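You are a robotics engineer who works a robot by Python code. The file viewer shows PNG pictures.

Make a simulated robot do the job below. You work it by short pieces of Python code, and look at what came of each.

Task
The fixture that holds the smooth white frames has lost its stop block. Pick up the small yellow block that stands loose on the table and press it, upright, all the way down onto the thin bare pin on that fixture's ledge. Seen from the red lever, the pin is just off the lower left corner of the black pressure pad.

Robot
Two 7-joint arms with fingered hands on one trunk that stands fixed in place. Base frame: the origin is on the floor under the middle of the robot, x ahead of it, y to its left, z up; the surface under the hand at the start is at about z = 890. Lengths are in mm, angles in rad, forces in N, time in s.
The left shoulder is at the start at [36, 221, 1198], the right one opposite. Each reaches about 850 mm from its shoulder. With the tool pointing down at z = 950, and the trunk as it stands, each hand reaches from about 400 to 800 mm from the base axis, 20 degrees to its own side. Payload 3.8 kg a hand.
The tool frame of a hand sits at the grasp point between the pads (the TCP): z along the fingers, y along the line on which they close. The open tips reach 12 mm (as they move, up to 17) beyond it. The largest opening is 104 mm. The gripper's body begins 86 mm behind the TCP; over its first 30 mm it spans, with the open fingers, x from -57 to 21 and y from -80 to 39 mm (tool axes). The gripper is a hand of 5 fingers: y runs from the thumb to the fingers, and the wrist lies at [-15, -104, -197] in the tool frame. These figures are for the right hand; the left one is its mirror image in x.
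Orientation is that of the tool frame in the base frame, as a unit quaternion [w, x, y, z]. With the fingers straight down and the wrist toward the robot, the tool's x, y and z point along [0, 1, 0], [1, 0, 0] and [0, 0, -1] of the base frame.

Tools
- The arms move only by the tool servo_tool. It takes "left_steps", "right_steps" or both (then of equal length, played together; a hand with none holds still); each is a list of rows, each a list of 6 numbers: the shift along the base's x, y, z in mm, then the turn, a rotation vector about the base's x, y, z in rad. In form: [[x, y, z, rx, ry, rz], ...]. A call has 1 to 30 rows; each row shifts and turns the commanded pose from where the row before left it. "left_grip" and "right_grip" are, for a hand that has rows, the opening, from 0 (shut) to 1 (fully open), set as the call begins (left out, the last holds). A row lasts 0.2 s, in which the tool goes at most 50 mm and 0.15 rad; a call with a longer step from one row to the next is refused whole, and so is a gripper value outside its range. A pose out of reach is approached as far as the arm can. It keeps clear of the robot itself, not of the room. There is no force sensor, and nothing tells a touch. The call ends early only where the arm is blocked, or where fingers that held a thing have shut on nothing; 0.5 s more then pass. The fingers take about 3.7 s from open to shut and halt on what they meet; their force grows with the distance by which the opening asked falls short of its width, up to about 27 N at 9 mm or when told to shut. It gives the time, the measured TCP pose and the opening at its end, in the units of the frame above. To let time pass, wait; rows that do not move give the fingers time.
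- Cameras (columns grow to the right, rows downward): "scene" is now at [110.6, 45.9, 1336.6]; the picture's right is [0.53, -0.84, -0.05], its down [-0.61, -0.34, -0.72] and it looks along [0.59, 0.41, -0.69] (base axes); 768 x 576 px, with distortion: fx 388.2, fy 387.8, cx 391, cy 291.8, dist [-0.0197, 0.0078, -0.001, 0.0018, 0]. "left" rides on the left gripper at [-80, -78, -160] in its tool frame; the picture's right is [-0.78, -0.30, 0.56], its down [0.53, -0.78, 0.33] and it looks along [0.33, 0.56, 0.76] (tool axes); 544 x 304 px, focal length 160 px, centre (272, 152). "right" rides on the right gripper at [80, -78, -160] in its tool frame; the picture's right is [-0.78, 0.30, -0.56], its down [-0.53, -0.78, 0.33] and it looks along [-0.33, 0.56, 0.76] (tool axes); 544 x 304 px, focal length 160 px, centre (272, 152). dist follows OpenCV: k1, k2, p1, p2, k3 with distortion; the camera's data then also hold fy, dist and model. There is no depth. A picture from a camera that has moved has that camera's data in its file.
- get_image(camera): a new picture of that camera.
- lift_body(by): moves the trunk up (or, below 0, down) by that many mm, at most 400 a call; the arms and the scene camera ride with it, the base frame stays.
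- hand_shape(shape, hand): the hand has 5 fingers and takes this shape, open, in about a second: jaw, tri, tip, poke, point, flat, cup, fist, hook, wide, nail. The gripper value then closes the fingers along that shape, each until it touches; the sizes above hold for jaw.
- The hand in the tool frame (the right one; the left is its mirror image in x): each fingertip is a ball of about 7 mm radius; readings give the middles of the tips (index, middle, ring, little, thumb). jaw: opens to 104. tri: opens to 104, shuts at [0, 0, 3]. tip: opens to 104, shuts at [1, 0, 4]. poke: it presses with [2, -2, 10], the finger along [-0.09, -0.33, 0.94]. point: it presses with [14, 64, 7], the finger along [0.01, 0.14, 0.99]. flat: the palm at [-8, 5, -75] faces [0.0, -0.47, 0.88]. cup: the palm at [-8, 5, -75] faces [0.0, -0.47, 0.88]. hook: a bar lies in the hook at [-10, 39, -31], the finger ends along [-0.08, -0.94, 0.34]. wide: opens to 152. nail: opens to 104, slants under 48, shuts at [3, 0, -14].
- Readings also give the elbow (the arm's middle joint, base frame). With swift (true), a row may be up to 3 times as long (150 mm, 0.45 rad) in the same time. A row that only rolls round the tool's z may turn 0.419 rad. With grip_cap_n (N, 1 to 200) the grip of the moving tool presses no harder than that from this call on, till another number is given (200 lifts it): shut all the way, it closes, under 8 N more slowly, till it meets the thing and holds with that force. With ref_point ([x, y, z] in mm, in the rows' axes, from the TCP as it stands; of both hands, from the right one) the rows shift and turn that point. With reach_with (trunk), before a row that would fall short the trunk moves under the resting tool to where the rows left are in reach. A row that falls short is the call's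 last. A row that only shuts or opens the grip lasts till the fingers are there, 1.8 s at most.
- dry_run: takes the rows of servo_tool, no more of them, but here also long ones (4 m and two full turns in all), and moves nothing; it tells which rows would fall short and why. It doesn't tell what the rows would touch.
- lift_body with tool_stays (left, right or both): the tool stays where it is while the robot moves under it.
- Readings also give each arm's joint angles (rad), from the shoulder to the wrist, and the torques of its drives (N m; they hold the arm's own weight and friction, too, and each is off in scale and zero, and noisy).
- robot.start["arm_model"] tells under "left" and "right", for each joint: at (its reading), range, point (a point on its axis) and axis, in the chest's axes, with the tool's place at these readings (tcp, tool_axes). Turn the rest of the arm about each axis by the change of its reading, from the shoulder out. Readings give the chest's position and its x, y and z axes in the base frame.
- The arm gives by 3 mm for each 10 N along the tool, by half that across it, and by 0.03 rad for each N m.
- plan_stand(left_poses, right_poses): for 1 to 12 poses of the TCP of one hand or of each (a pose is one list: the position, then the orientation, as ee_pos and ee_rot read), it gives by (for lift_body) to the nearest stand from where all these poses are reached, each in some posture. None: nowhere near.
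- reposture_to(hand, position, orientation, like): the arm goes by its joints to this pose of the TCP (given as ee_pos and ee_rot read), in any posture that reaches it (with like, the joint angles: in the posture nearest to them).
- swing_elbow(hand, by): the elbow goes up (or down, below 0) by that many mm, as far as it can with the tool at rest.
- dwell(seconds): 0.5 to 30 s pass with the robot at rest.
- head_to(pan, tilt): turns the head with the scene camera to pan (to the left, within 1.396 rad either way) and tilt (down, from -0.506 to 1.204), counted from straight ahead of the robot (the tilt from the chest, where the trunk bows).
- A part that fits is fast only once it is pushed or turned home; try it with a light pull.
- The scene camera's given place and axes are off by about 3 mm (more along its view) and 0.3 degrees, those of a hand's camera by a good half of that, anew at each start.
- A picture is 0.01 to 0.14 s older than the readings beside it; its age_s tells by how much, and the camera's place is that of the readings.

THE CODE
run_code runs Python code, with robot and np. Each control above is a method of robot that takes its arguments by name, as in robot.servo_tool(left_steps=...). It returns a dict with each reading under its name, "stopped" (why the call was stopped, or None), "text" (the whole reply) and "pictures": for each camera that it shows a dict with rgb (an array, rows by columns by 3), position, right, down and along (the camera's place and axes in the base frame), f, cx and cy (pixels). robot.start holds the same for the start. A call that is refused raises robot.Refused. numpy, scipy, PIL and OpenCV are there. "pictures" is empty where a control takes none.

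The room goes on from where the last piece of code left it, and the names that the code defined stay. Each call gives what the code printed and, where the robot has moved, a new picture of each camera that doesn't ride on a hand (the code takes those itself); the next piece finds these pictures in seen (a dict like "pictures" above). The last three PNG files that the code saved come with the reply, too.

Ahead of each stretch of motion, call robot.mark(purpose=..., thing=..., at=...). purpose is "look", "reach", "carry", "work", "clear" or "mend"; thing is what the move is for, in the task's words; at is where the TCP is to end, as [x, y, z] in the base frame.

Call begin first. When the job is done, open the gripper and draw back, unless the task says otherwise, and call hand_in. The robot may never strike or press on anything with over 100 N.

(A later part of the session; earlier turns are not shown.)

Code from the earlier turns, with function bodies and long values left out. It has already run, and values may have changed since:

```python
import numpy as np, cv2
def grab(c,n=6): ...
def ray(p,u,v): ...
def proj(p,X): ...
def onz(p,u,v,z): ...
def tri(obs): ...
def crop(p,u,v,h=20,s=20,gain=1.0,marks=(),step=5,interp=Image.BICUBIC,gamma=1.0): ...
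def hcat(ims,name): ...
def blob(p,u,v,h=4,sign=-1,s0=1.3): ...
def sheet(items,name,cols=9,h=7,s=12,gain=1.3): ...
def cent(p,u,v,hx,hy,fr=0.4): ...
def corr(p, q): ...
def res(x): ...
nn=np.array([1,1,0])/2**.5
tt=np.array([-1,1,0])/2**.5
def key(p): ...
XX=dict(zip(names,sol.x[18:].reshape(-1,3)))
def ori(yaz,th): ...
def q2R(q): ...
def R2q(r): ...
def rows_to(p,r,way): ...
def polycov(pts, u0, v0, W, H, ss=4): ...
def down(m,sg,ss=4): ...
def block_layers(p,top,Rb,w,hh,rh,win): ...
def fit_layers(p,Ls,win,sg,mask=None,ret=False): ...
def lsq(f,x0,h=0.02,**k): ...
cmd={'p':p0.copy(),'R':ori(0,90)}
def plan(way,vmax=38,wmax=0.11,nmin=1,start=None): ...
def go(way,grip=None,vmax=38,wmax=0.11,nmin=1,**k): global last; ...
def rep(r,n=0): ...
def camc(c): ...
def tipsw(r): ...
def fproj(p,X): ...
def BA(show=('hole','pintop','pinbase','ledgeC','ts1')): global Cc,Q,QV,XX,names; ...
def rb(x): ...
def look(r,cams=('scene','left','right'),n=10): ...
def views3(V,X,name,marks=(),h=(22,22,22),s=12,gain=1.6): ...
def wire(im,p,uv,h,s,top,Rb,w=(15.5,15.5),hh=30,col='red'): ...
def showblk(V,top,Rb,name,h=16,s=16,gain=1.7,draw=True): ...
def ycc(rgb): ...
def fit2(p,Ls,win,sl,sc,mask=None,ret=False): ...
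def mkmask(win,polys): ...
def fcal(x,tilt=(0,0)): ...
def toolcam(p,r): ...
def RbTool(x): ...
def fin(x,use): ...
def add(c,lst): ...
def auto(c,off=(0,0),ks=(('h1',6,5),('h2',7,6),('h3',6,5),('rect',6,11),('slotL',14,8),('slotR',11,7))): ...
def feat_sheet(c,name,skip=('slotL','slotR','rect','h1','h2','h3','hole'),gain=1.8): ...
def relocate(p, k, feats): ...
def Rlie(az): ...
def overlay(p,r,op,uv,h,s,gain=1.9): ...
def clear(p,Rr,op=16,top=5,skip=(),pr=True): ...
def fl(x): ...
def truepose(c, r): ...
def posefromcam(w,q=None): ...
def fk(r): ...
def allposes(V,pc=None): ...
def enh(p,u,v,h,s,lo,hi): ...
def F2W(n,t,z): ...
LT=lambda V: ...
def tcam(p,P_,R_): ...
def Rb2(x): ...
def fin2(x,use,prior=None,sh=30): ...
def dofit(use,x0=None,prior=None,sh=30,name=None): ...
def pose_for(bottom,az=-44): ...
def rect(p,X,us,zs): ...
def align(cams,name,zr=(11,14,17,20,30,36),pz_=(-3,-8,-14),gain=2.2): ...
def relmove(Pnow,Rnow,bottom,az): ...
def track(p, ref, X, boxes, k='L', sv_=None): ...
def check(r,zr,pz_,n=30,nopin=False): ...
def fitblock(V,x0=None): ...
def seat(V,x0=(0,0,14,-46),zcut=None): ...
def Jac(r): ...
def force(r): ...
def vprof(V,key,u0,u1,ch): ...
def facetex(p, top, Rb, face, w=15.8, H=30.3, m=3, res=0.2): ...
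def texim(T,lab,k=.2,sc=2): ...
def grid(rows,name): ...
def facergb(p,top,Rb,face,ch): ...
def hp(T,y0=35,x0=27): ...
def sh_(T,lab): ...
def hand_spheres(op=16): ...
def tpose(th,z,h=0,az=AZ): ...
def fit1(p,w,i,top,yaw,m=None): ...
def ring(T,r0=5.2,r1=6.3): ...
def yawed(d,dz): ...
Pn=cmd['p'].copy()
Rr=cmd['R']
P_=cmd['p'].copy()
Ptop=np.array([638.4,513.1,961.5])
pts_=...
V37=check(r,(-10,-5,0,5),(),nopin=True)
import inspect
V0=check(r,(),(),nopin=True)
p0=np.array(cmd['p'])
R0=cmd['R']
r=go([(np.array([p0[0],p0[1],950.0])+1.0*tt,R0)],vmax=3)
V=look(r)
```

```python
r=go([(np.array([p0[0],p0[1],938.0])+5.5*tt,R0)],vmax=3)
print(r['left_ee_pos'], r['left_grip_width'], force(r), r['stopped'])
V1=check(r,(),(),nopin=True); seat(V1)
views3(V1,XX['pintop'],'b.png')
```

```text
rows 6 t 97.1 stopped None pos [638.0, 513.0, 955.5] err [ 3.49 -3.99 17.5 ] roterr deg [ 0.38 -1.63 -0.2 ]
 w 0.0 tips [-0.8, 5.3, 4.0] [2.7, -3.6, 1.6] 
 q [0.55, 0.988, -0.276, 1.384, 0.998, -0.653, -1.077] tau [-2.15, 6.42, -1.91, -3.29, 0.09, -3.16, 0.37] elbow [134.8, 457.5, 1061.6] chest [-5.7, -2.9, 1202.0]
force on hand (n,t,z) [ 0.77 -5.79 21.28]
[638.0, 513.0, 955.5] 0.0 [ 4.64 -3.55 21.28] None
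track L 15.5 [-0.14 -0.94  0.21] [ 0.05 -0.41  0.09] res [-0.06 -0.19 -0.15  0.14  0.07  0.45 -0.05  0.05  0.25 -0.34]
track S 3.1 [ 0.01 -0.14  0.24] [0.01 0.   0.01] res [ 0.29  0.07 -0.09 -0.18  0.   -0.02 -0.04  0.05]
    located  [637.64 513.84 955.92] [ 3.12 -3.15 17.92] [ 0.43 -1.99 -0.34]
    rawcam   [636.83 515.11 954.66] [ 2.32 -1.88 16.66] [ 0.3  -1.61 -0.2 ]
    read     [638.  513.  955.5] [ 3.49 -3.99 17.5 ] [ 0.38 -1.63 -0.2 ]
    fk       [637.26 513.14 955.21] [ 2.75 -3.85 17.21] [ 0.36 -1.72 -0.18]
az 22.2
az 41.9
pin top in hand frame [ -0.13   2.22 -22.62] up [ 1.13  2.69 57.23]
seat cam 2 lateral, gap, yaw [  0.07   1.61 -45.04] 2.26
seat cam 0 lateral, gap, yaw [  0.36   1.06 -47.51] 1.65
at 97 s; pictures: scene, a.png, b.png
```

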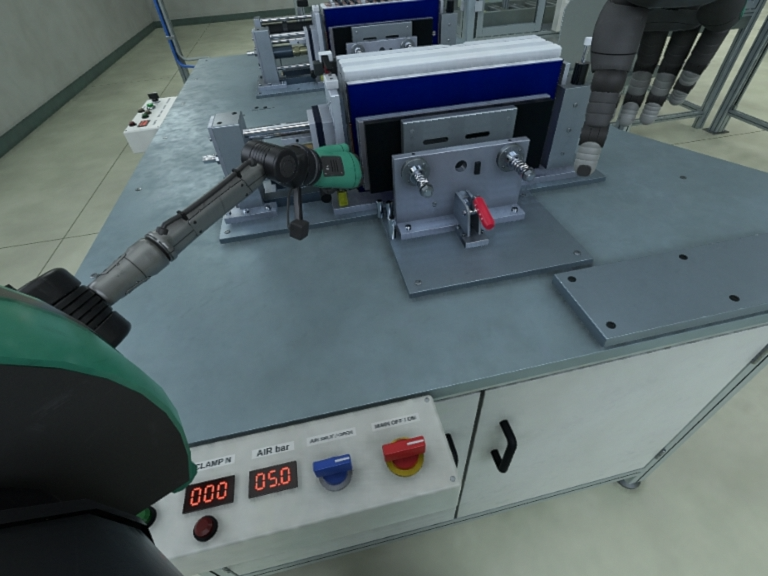

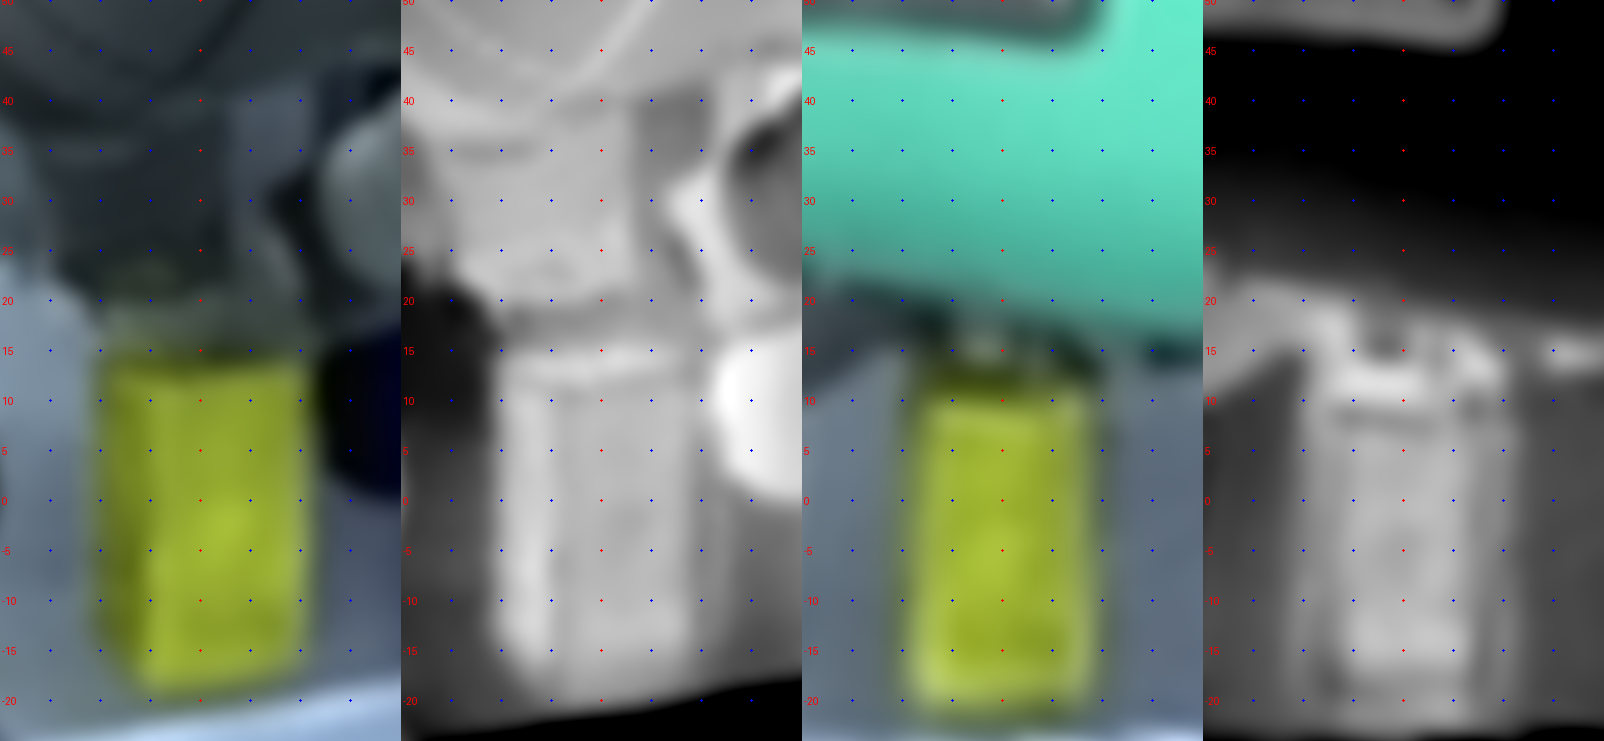

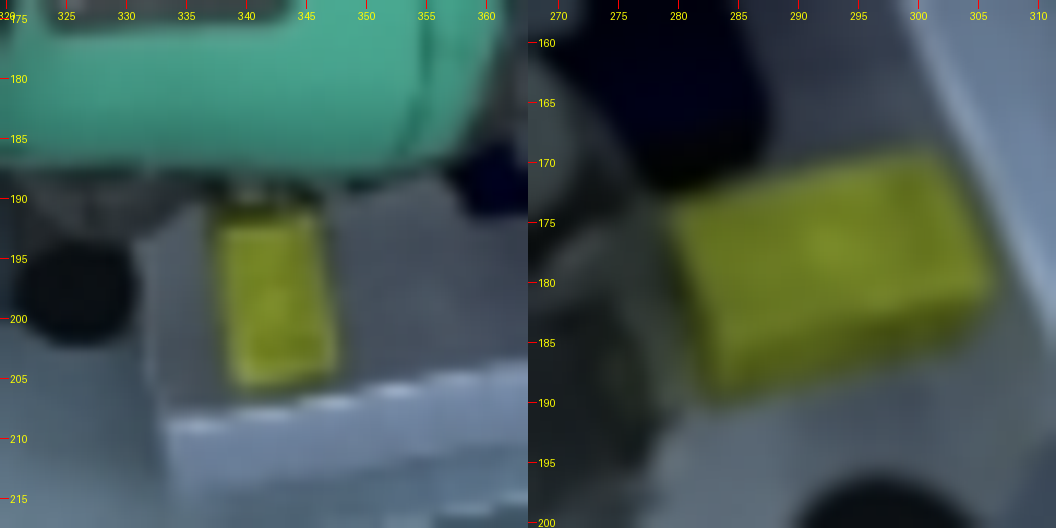

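```python
r=go([(np.array([p0[0],p0[1],931.0])+7.0*tt,R0)],vmax=3)
print(r['left_ee_pos'], r['left_grip_width'], force(r), r['stopped'])
V2=check(r,(),(),nopin=True); seat(V2)
views3(V2,XX['pintop'],'b.png')
```

```text
rows 3 t 97.9 stopped None pos [637.5, 513.2, 955.3] err [ 4.05 -4.85 24.3 ] roterr deg [ 0.44 -2.16 -0.14]
 w 0.0 tips [-1.2, 5.1, 4.6] [3.7, -2.7, 2.1] 
 q [0.541, 0.988, -0.272, 1.384, 1.002, -0.639, -1.08] tau [-6.59, 4.6, -4.65, -5.31, 0.12, -4.55, 0.45] elbow [134.5, 459.3, 1061.8] chest [-9.1, -3.2, 1202.8]
force on hand (n,t,z) [ 1.06 -6.92 27.99]
[637.5, 513.2, 955.3] 0.0 [ 5.64 -4.15 27.99] None
track L 13.2 [0.22 0.36 0.92] [ 0.01 -0.09  0.18] res [-0.   -0.28 -0.36  0.15  0.    0.61 -0.02 -0.01  0.22 -0.05]
track S 2.1 [ 0.01 -0.12  0.22] [ 0.01 -0.01  0.01] res [ 0.14  0.08 -0.09 -0.18 -0.01 -0.03 -0.01  0.06]
    located  [637.19 513.85 955.6 ] [ 3.74 -4.2  24.6 ] [ 0.57 -2.36 -0.26]
    rawcam   [636.29 513.39 955.52] [ 2.84 -4.66 24.52] [ 0.39 -2.3  -0.19]
    read     [637.5 513.2 955.3] [ 4.05 -4.85 24.3 ] [ 0.44 -2.16 -0.14]
    fk       [634.02 513.44 955.62] [ 0.57 -4.61 24.62] [ 0.28 -2.24 -0.18]
az 22.2
az 41.9
pin top in hand frame [  0.14   2.41 -22.33] up [ 1.3   3.05 57.2 ]
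seat cam 2 lateral, gap, yaw [  0.32   1.43 -46.09] 2.21
seat cam 0 lateral, gap, yaw [ -0.67   0.73 -36.04] 1.65
at 98 s; pictures: scene, a.png, b.png
```

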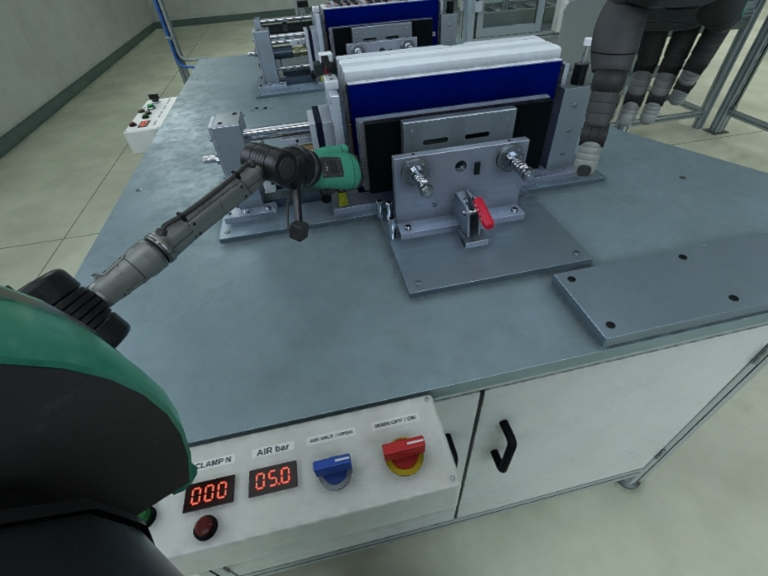

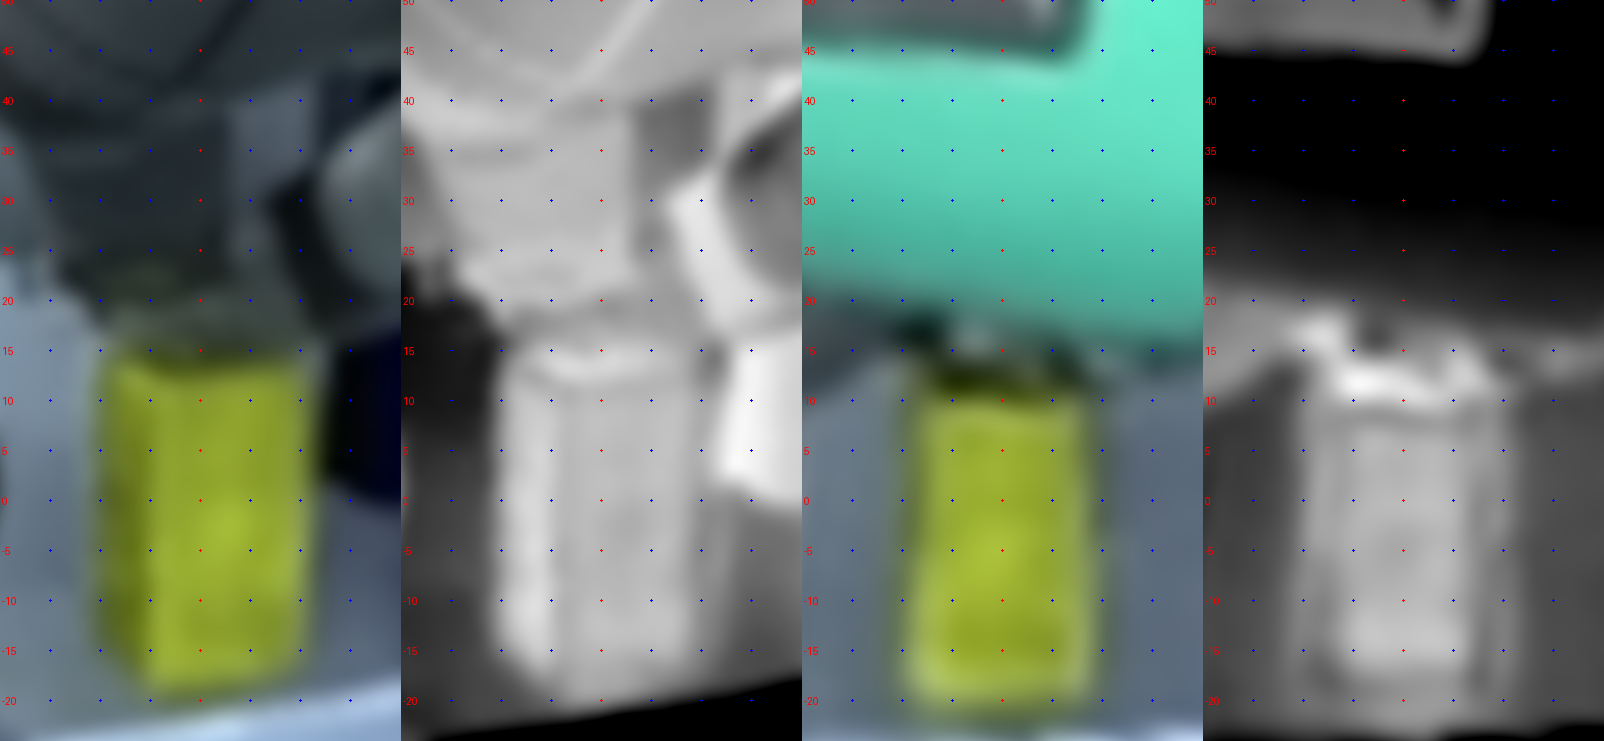

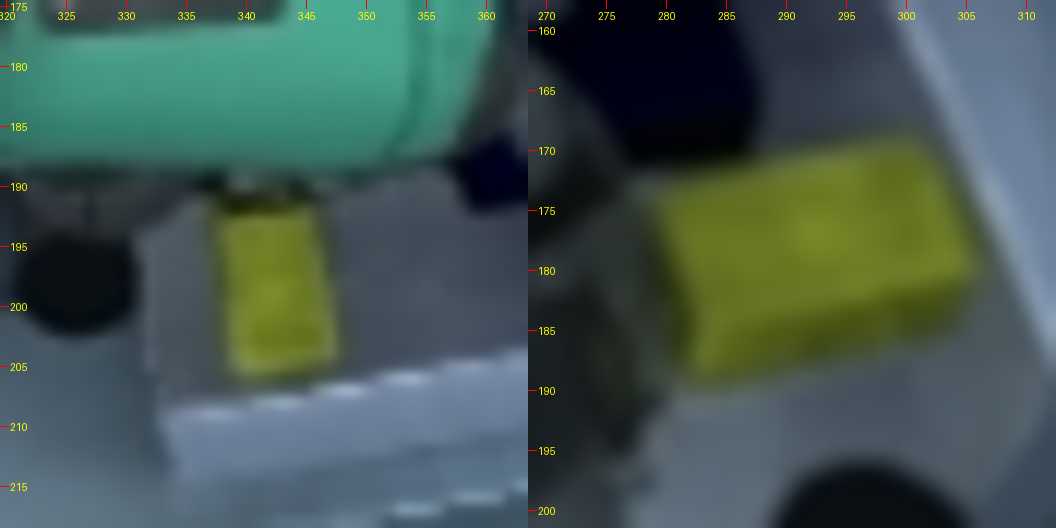

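```python
pA=np.array([p0[0],p0[1],967.0])
pB=pA-45*nn+np.array([0,0,18])+4*tt
pC=pA-140*nn+np.array([0,0,75])+15*tt
for p,op in ((pA,0),(pA-20*nn+[0,0,8],12),(pB,25),((pB+pC)/2,60),(pC,104)):
    print(np.round(p,1),op); clear(p,R0,op)
d=robot.dry_run(left_steps=[list(pA-cmd['p'])+[0,0,0],list(pB-pA)+[0,0,0],list(pC-pB)+[0,0,0]])
print(d['text'][:600])
```

```text
[638.4 513.1 967. ] 0
[624.3 499.  975. ] 12
[603.8 484.1 985. ] 25
[ 566.3  454.4 1013.5] 60
[ 528.8  424.7 1042. ] 104
every row is in reach
left fingertips at the last pose, as now bent (base frame): [[535.0, 423.0, 1039.0], [501.0, 399.0, 1088.0], [503.0, 403.0, 1105.0], [505.0, 407.0, 1118.0], [529.0, 429.0, 1044.0]]
at 98 s; pictures: scene
```

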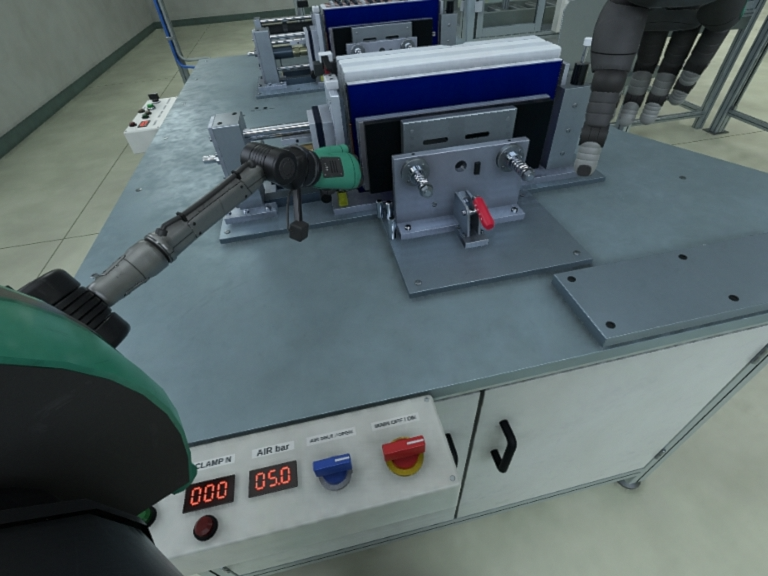

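```python
for p,op in ((np.array([p0[0],p0[1],961.5]),22),(pA,0),(pA-20*nn+[0,0,8],12),(pB,25),((pB+pC)/2,60),(pC,104)):
    print(np.round(p,1),op, clear(p,R0,op))
```

```text
[638.4 513.1 961.5] 22 [(5.8, 'whitebar', 'index'), (7.6, 'stud', 'thumb'), (10.9, 'padback', 'index'), (11.1, 'padback', 'ring'), (11.4, 'pad', 'index')]
[638.4 513.1 967. ] 0 [(6.0, 'whitebar', 'index'), (9.6, 'whitebar', 'thumb'), (11.1, 'padback', 'ring'), (11.6, 'pad', 'middle'), (11.6, 'padback', 'middle')]
[624.3 499.  975. ] 12 [(20.9, 'pad', 'middle'), (21.7, 'pad', 'ring'), (25.2, 'pad', 'index'), (25.9, 'whitebar', 'index'), (26.0, 'pad', 'little')]
[603.8 484.1 985. ] 25 [(39.9, 'pad', 'index'), (41.5, 'pad', 'ring'), (43.7, 'pad', 'middle'), (44.1, 'pad', 'little'), (44.6, 'vplate', 'index')]
[ 566.3  454.4 1013.5] 60 [(42.3, 'vplate', 'index'), (54.4, 'vplate', 'middle'), (54.9, 'flange', 'index'), (60.6, 'vplate', 'ring'), (66.5, 'rod', 'index')]
[ 528.8  424.7 1042. ] 104 [(51.7, 'vplate', 'index'), (60.2, 'flange', 'index'), (61.7, 'rod', 'index'), (85.1, 'vplate', 'middle'), (90.9, 'vplate', 'ring')]
at 98 s; pictures: none, as the robot has not moved
```

```python
robot.mark(purpose="clear", thing="small yellow block", at=[float(v) for v in np.round(pC,1)])
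r=go([(np.array([p0[0],p0[1],950.0])+1.0*tt,R0),(pA,R0)],vmax=9)
print(r['left_ee_pos'], r['stopped'])
if r['stopped'] is None:
    r=go([(pB,R0),(pC,R0)],grip=1.0,vmax=24,grip_cap_n=200)
print(r['left_ee_pos'], r['left_grip_width'], r['stopped'])
V=look(r); views3(V,XX['pintop'],'a.png')
```

```text
rows 6 t 99.6 stopped None pos [640.6, 513.2, 969.8] err [2.2 0.1 2.8] roterr deg [-0.   -0.06  0.06]
 w 0.0 tips [-2.1, 4.8, 3.9] [1.5, -7.9, 1.8] 
 q [0.6, 0.993, -0.286, 1.391, 0.991, -0.724, -1.059] tau [12.47, 8.53, 6.98, 4.17, 0.03, 1.19, -0.03] elbow [141.7, 460.5, 1067.8] chest [-2.7, 0.6, 1202.7]
[640.6, 513.2, 969.8] None
rows 9 t 102.0 stopped None pos [526.2, 424.0, 1042.4] err [-2.6  -0.71  0.4 ] roterr deg [ 0.04 -0.16  0.04]
 w 96.0 tips [-0.9, 58.1, 2.8] [-0.4, -58.8, 1.1] 
 q [-0.054, 1.239, 0.258, 2.087, 0.852, -0.902, -0.539] tau [8.47, 9.97, 7.37, 1.71, -0.27, 1.0, 0.01] elbow [53.7, 501.6, 1107.7] chest [-3.0, 0.5, 1202.7]
[526.2, 424.0, 1042.4] 96.0 None
at 103 s; pictures: scene, a.png
```

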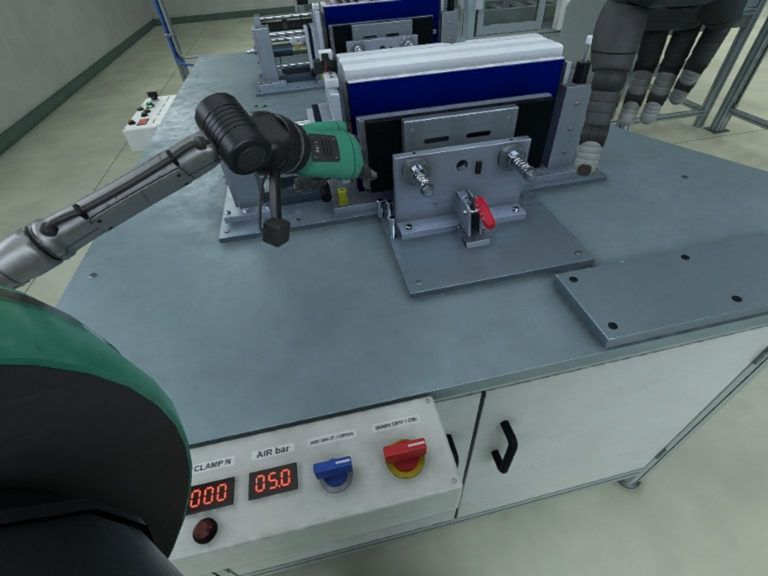

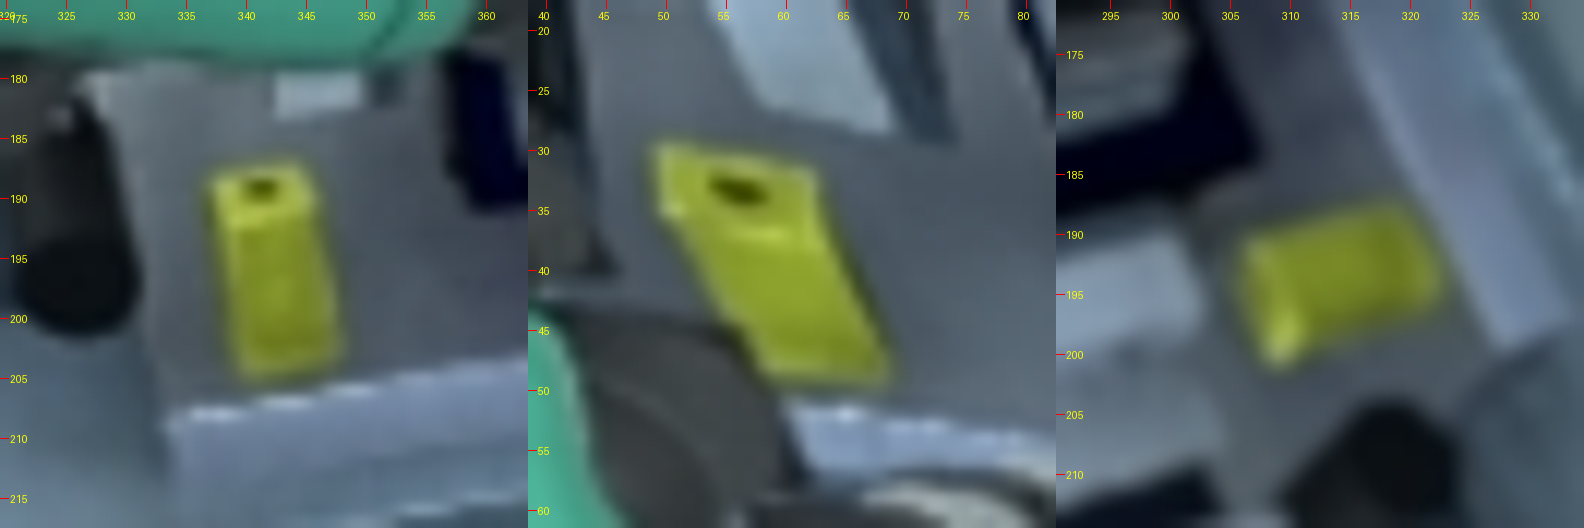

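```python
try:
    V3=check(r,(),(),nopin=True); seat(V3)
except Exception as e:
    print('err',e)
from PIL import Image
a=robot.start['pictures']
print(a.keys())
g=robot.get_image(camera='right'); print(g.get('left_grip_width'))
now=g['pictures']['right']['rgb']
if 'right' in a:
    im=np.vstack([a['right']['rgb'],now])
else:
    im=now
Image.fromarray(im.astype(np.uint8)).resize((im.shape[1]*2,im.shape[0]*2),Image.LANCZOS).save('b.png')
s=robot.get_image(camera='scene')['pictures']['scene']['rgb']
Image.fromarray(np.hstack([a['scene']['rgb'],s]).astype(np.uint8)).save('c.png')
```

```text
track L 52.2 [-0.31 -2.05 -0.46] [ 0.07 -0.05  0.02] res [-0.48 -0.12 -0.03  0.55  0.2   0.28 -0.26 -0.05  2.   -2.73]
track S 1.3 [-0.04 -0.07  0.21] [ 0.    0.01 -0.01] res [ 0.05  0.18 -0.01 -0.08 -0.04  0.    0.01 -0.04]
    located  [ 528.46  424.23 1042.23] [-0.34 -0.48  0.23] [ 0.15 -0.17  0.02]
    rawcam   [ 528.39  426.6  1042.08] [-0.41  1.89  0.08] [ 0.14 -0.13  0.1 ]
    read     [ 526.2  424.  1042.4] [-2.6  -0.71  0.4 ] [ 0.04 -0.16  0.04]
    fk       [ 528.1   423.74 1042.46] [-0.7  -0.97  0.46] [ 0.03 -0.17 -0.02]
az 29.7
az 41.8
pin top in hand frame [  16.63  141.22 -111.84] up [ 0.02  1.22 57.29]
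seat cam 2 lateral, gap, yaw [ -1.77   0.1  -16.18] 2.12
seat cam 0 lateral, gap, yaw [  0.54   1.12 -47.26] 1.46
dict_keys(['scene', 'right', 'left'])
None
at 108 s; pictures: a.png, b.png, c.png
```

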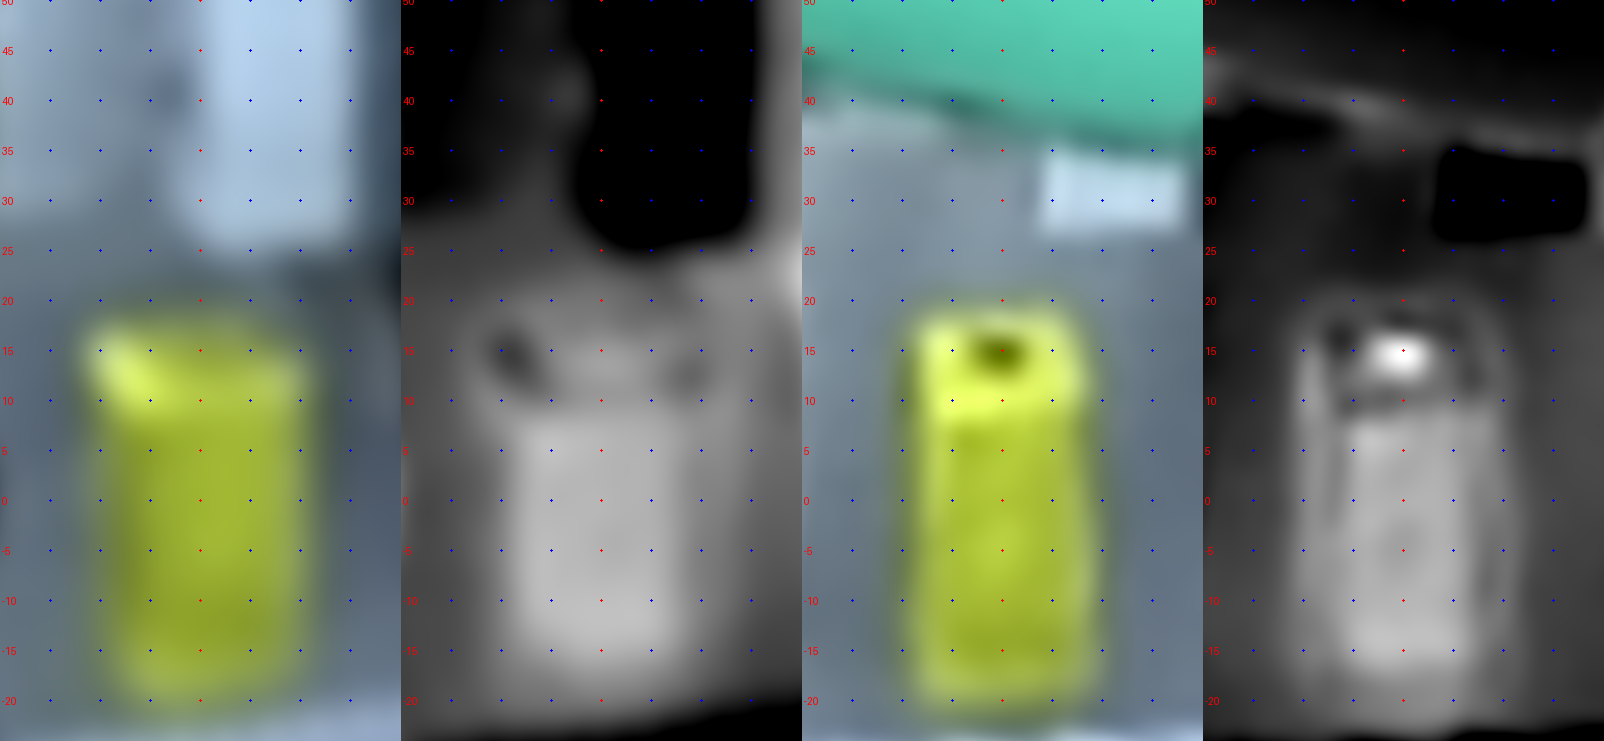

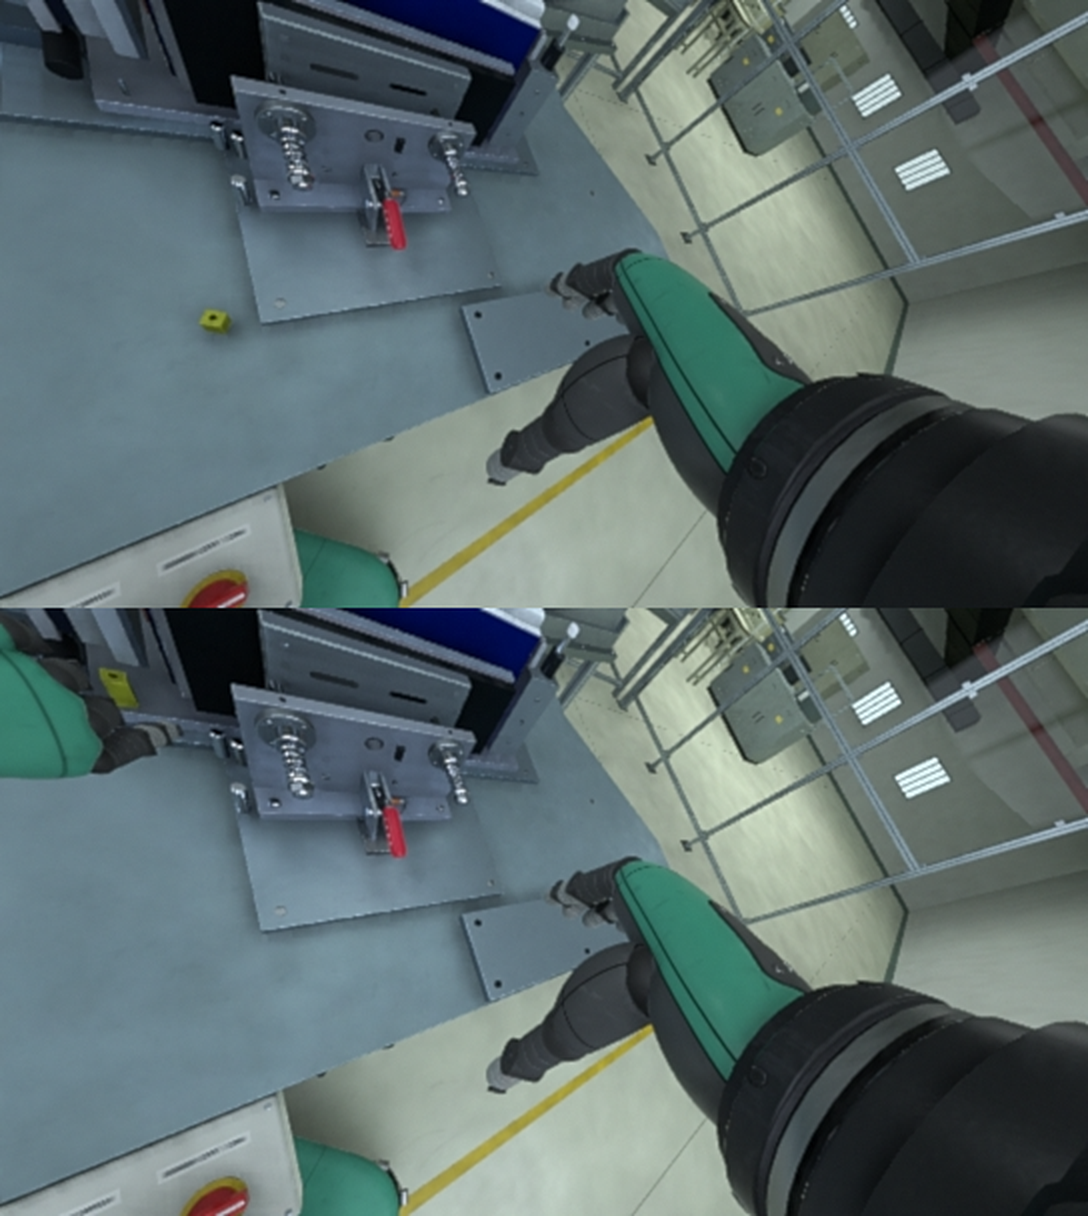

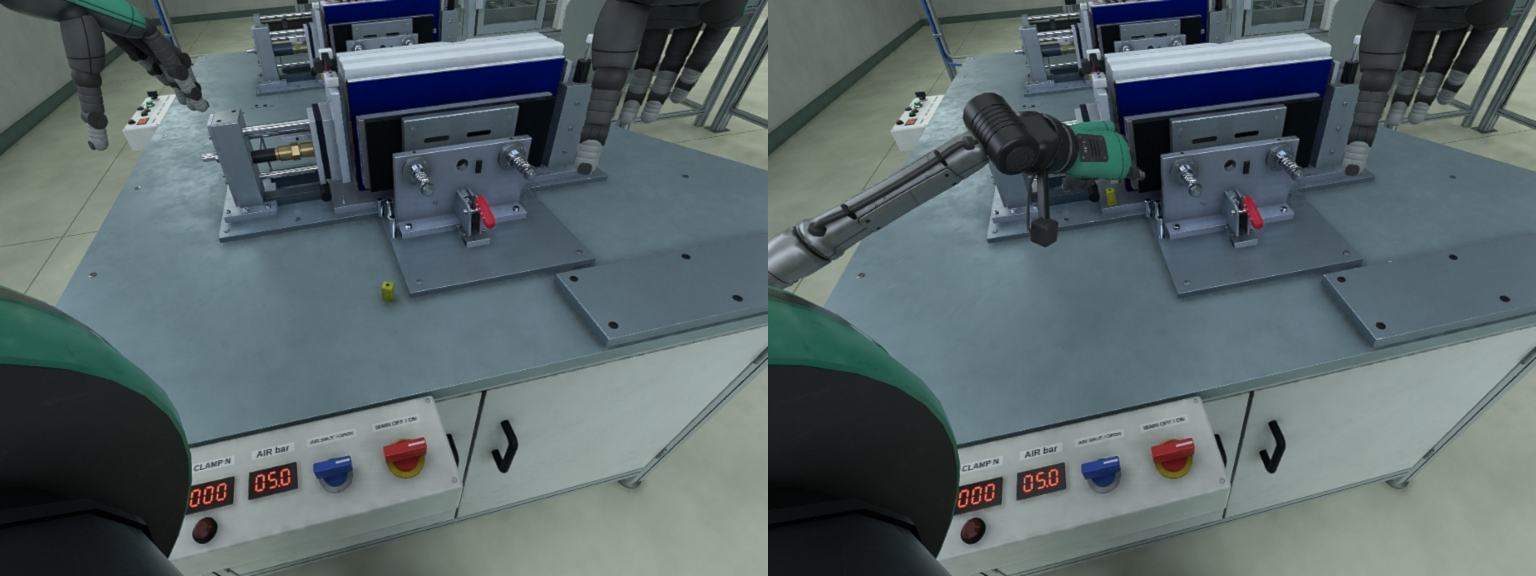

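Request:
hand_in()

```text
Handed in.
```

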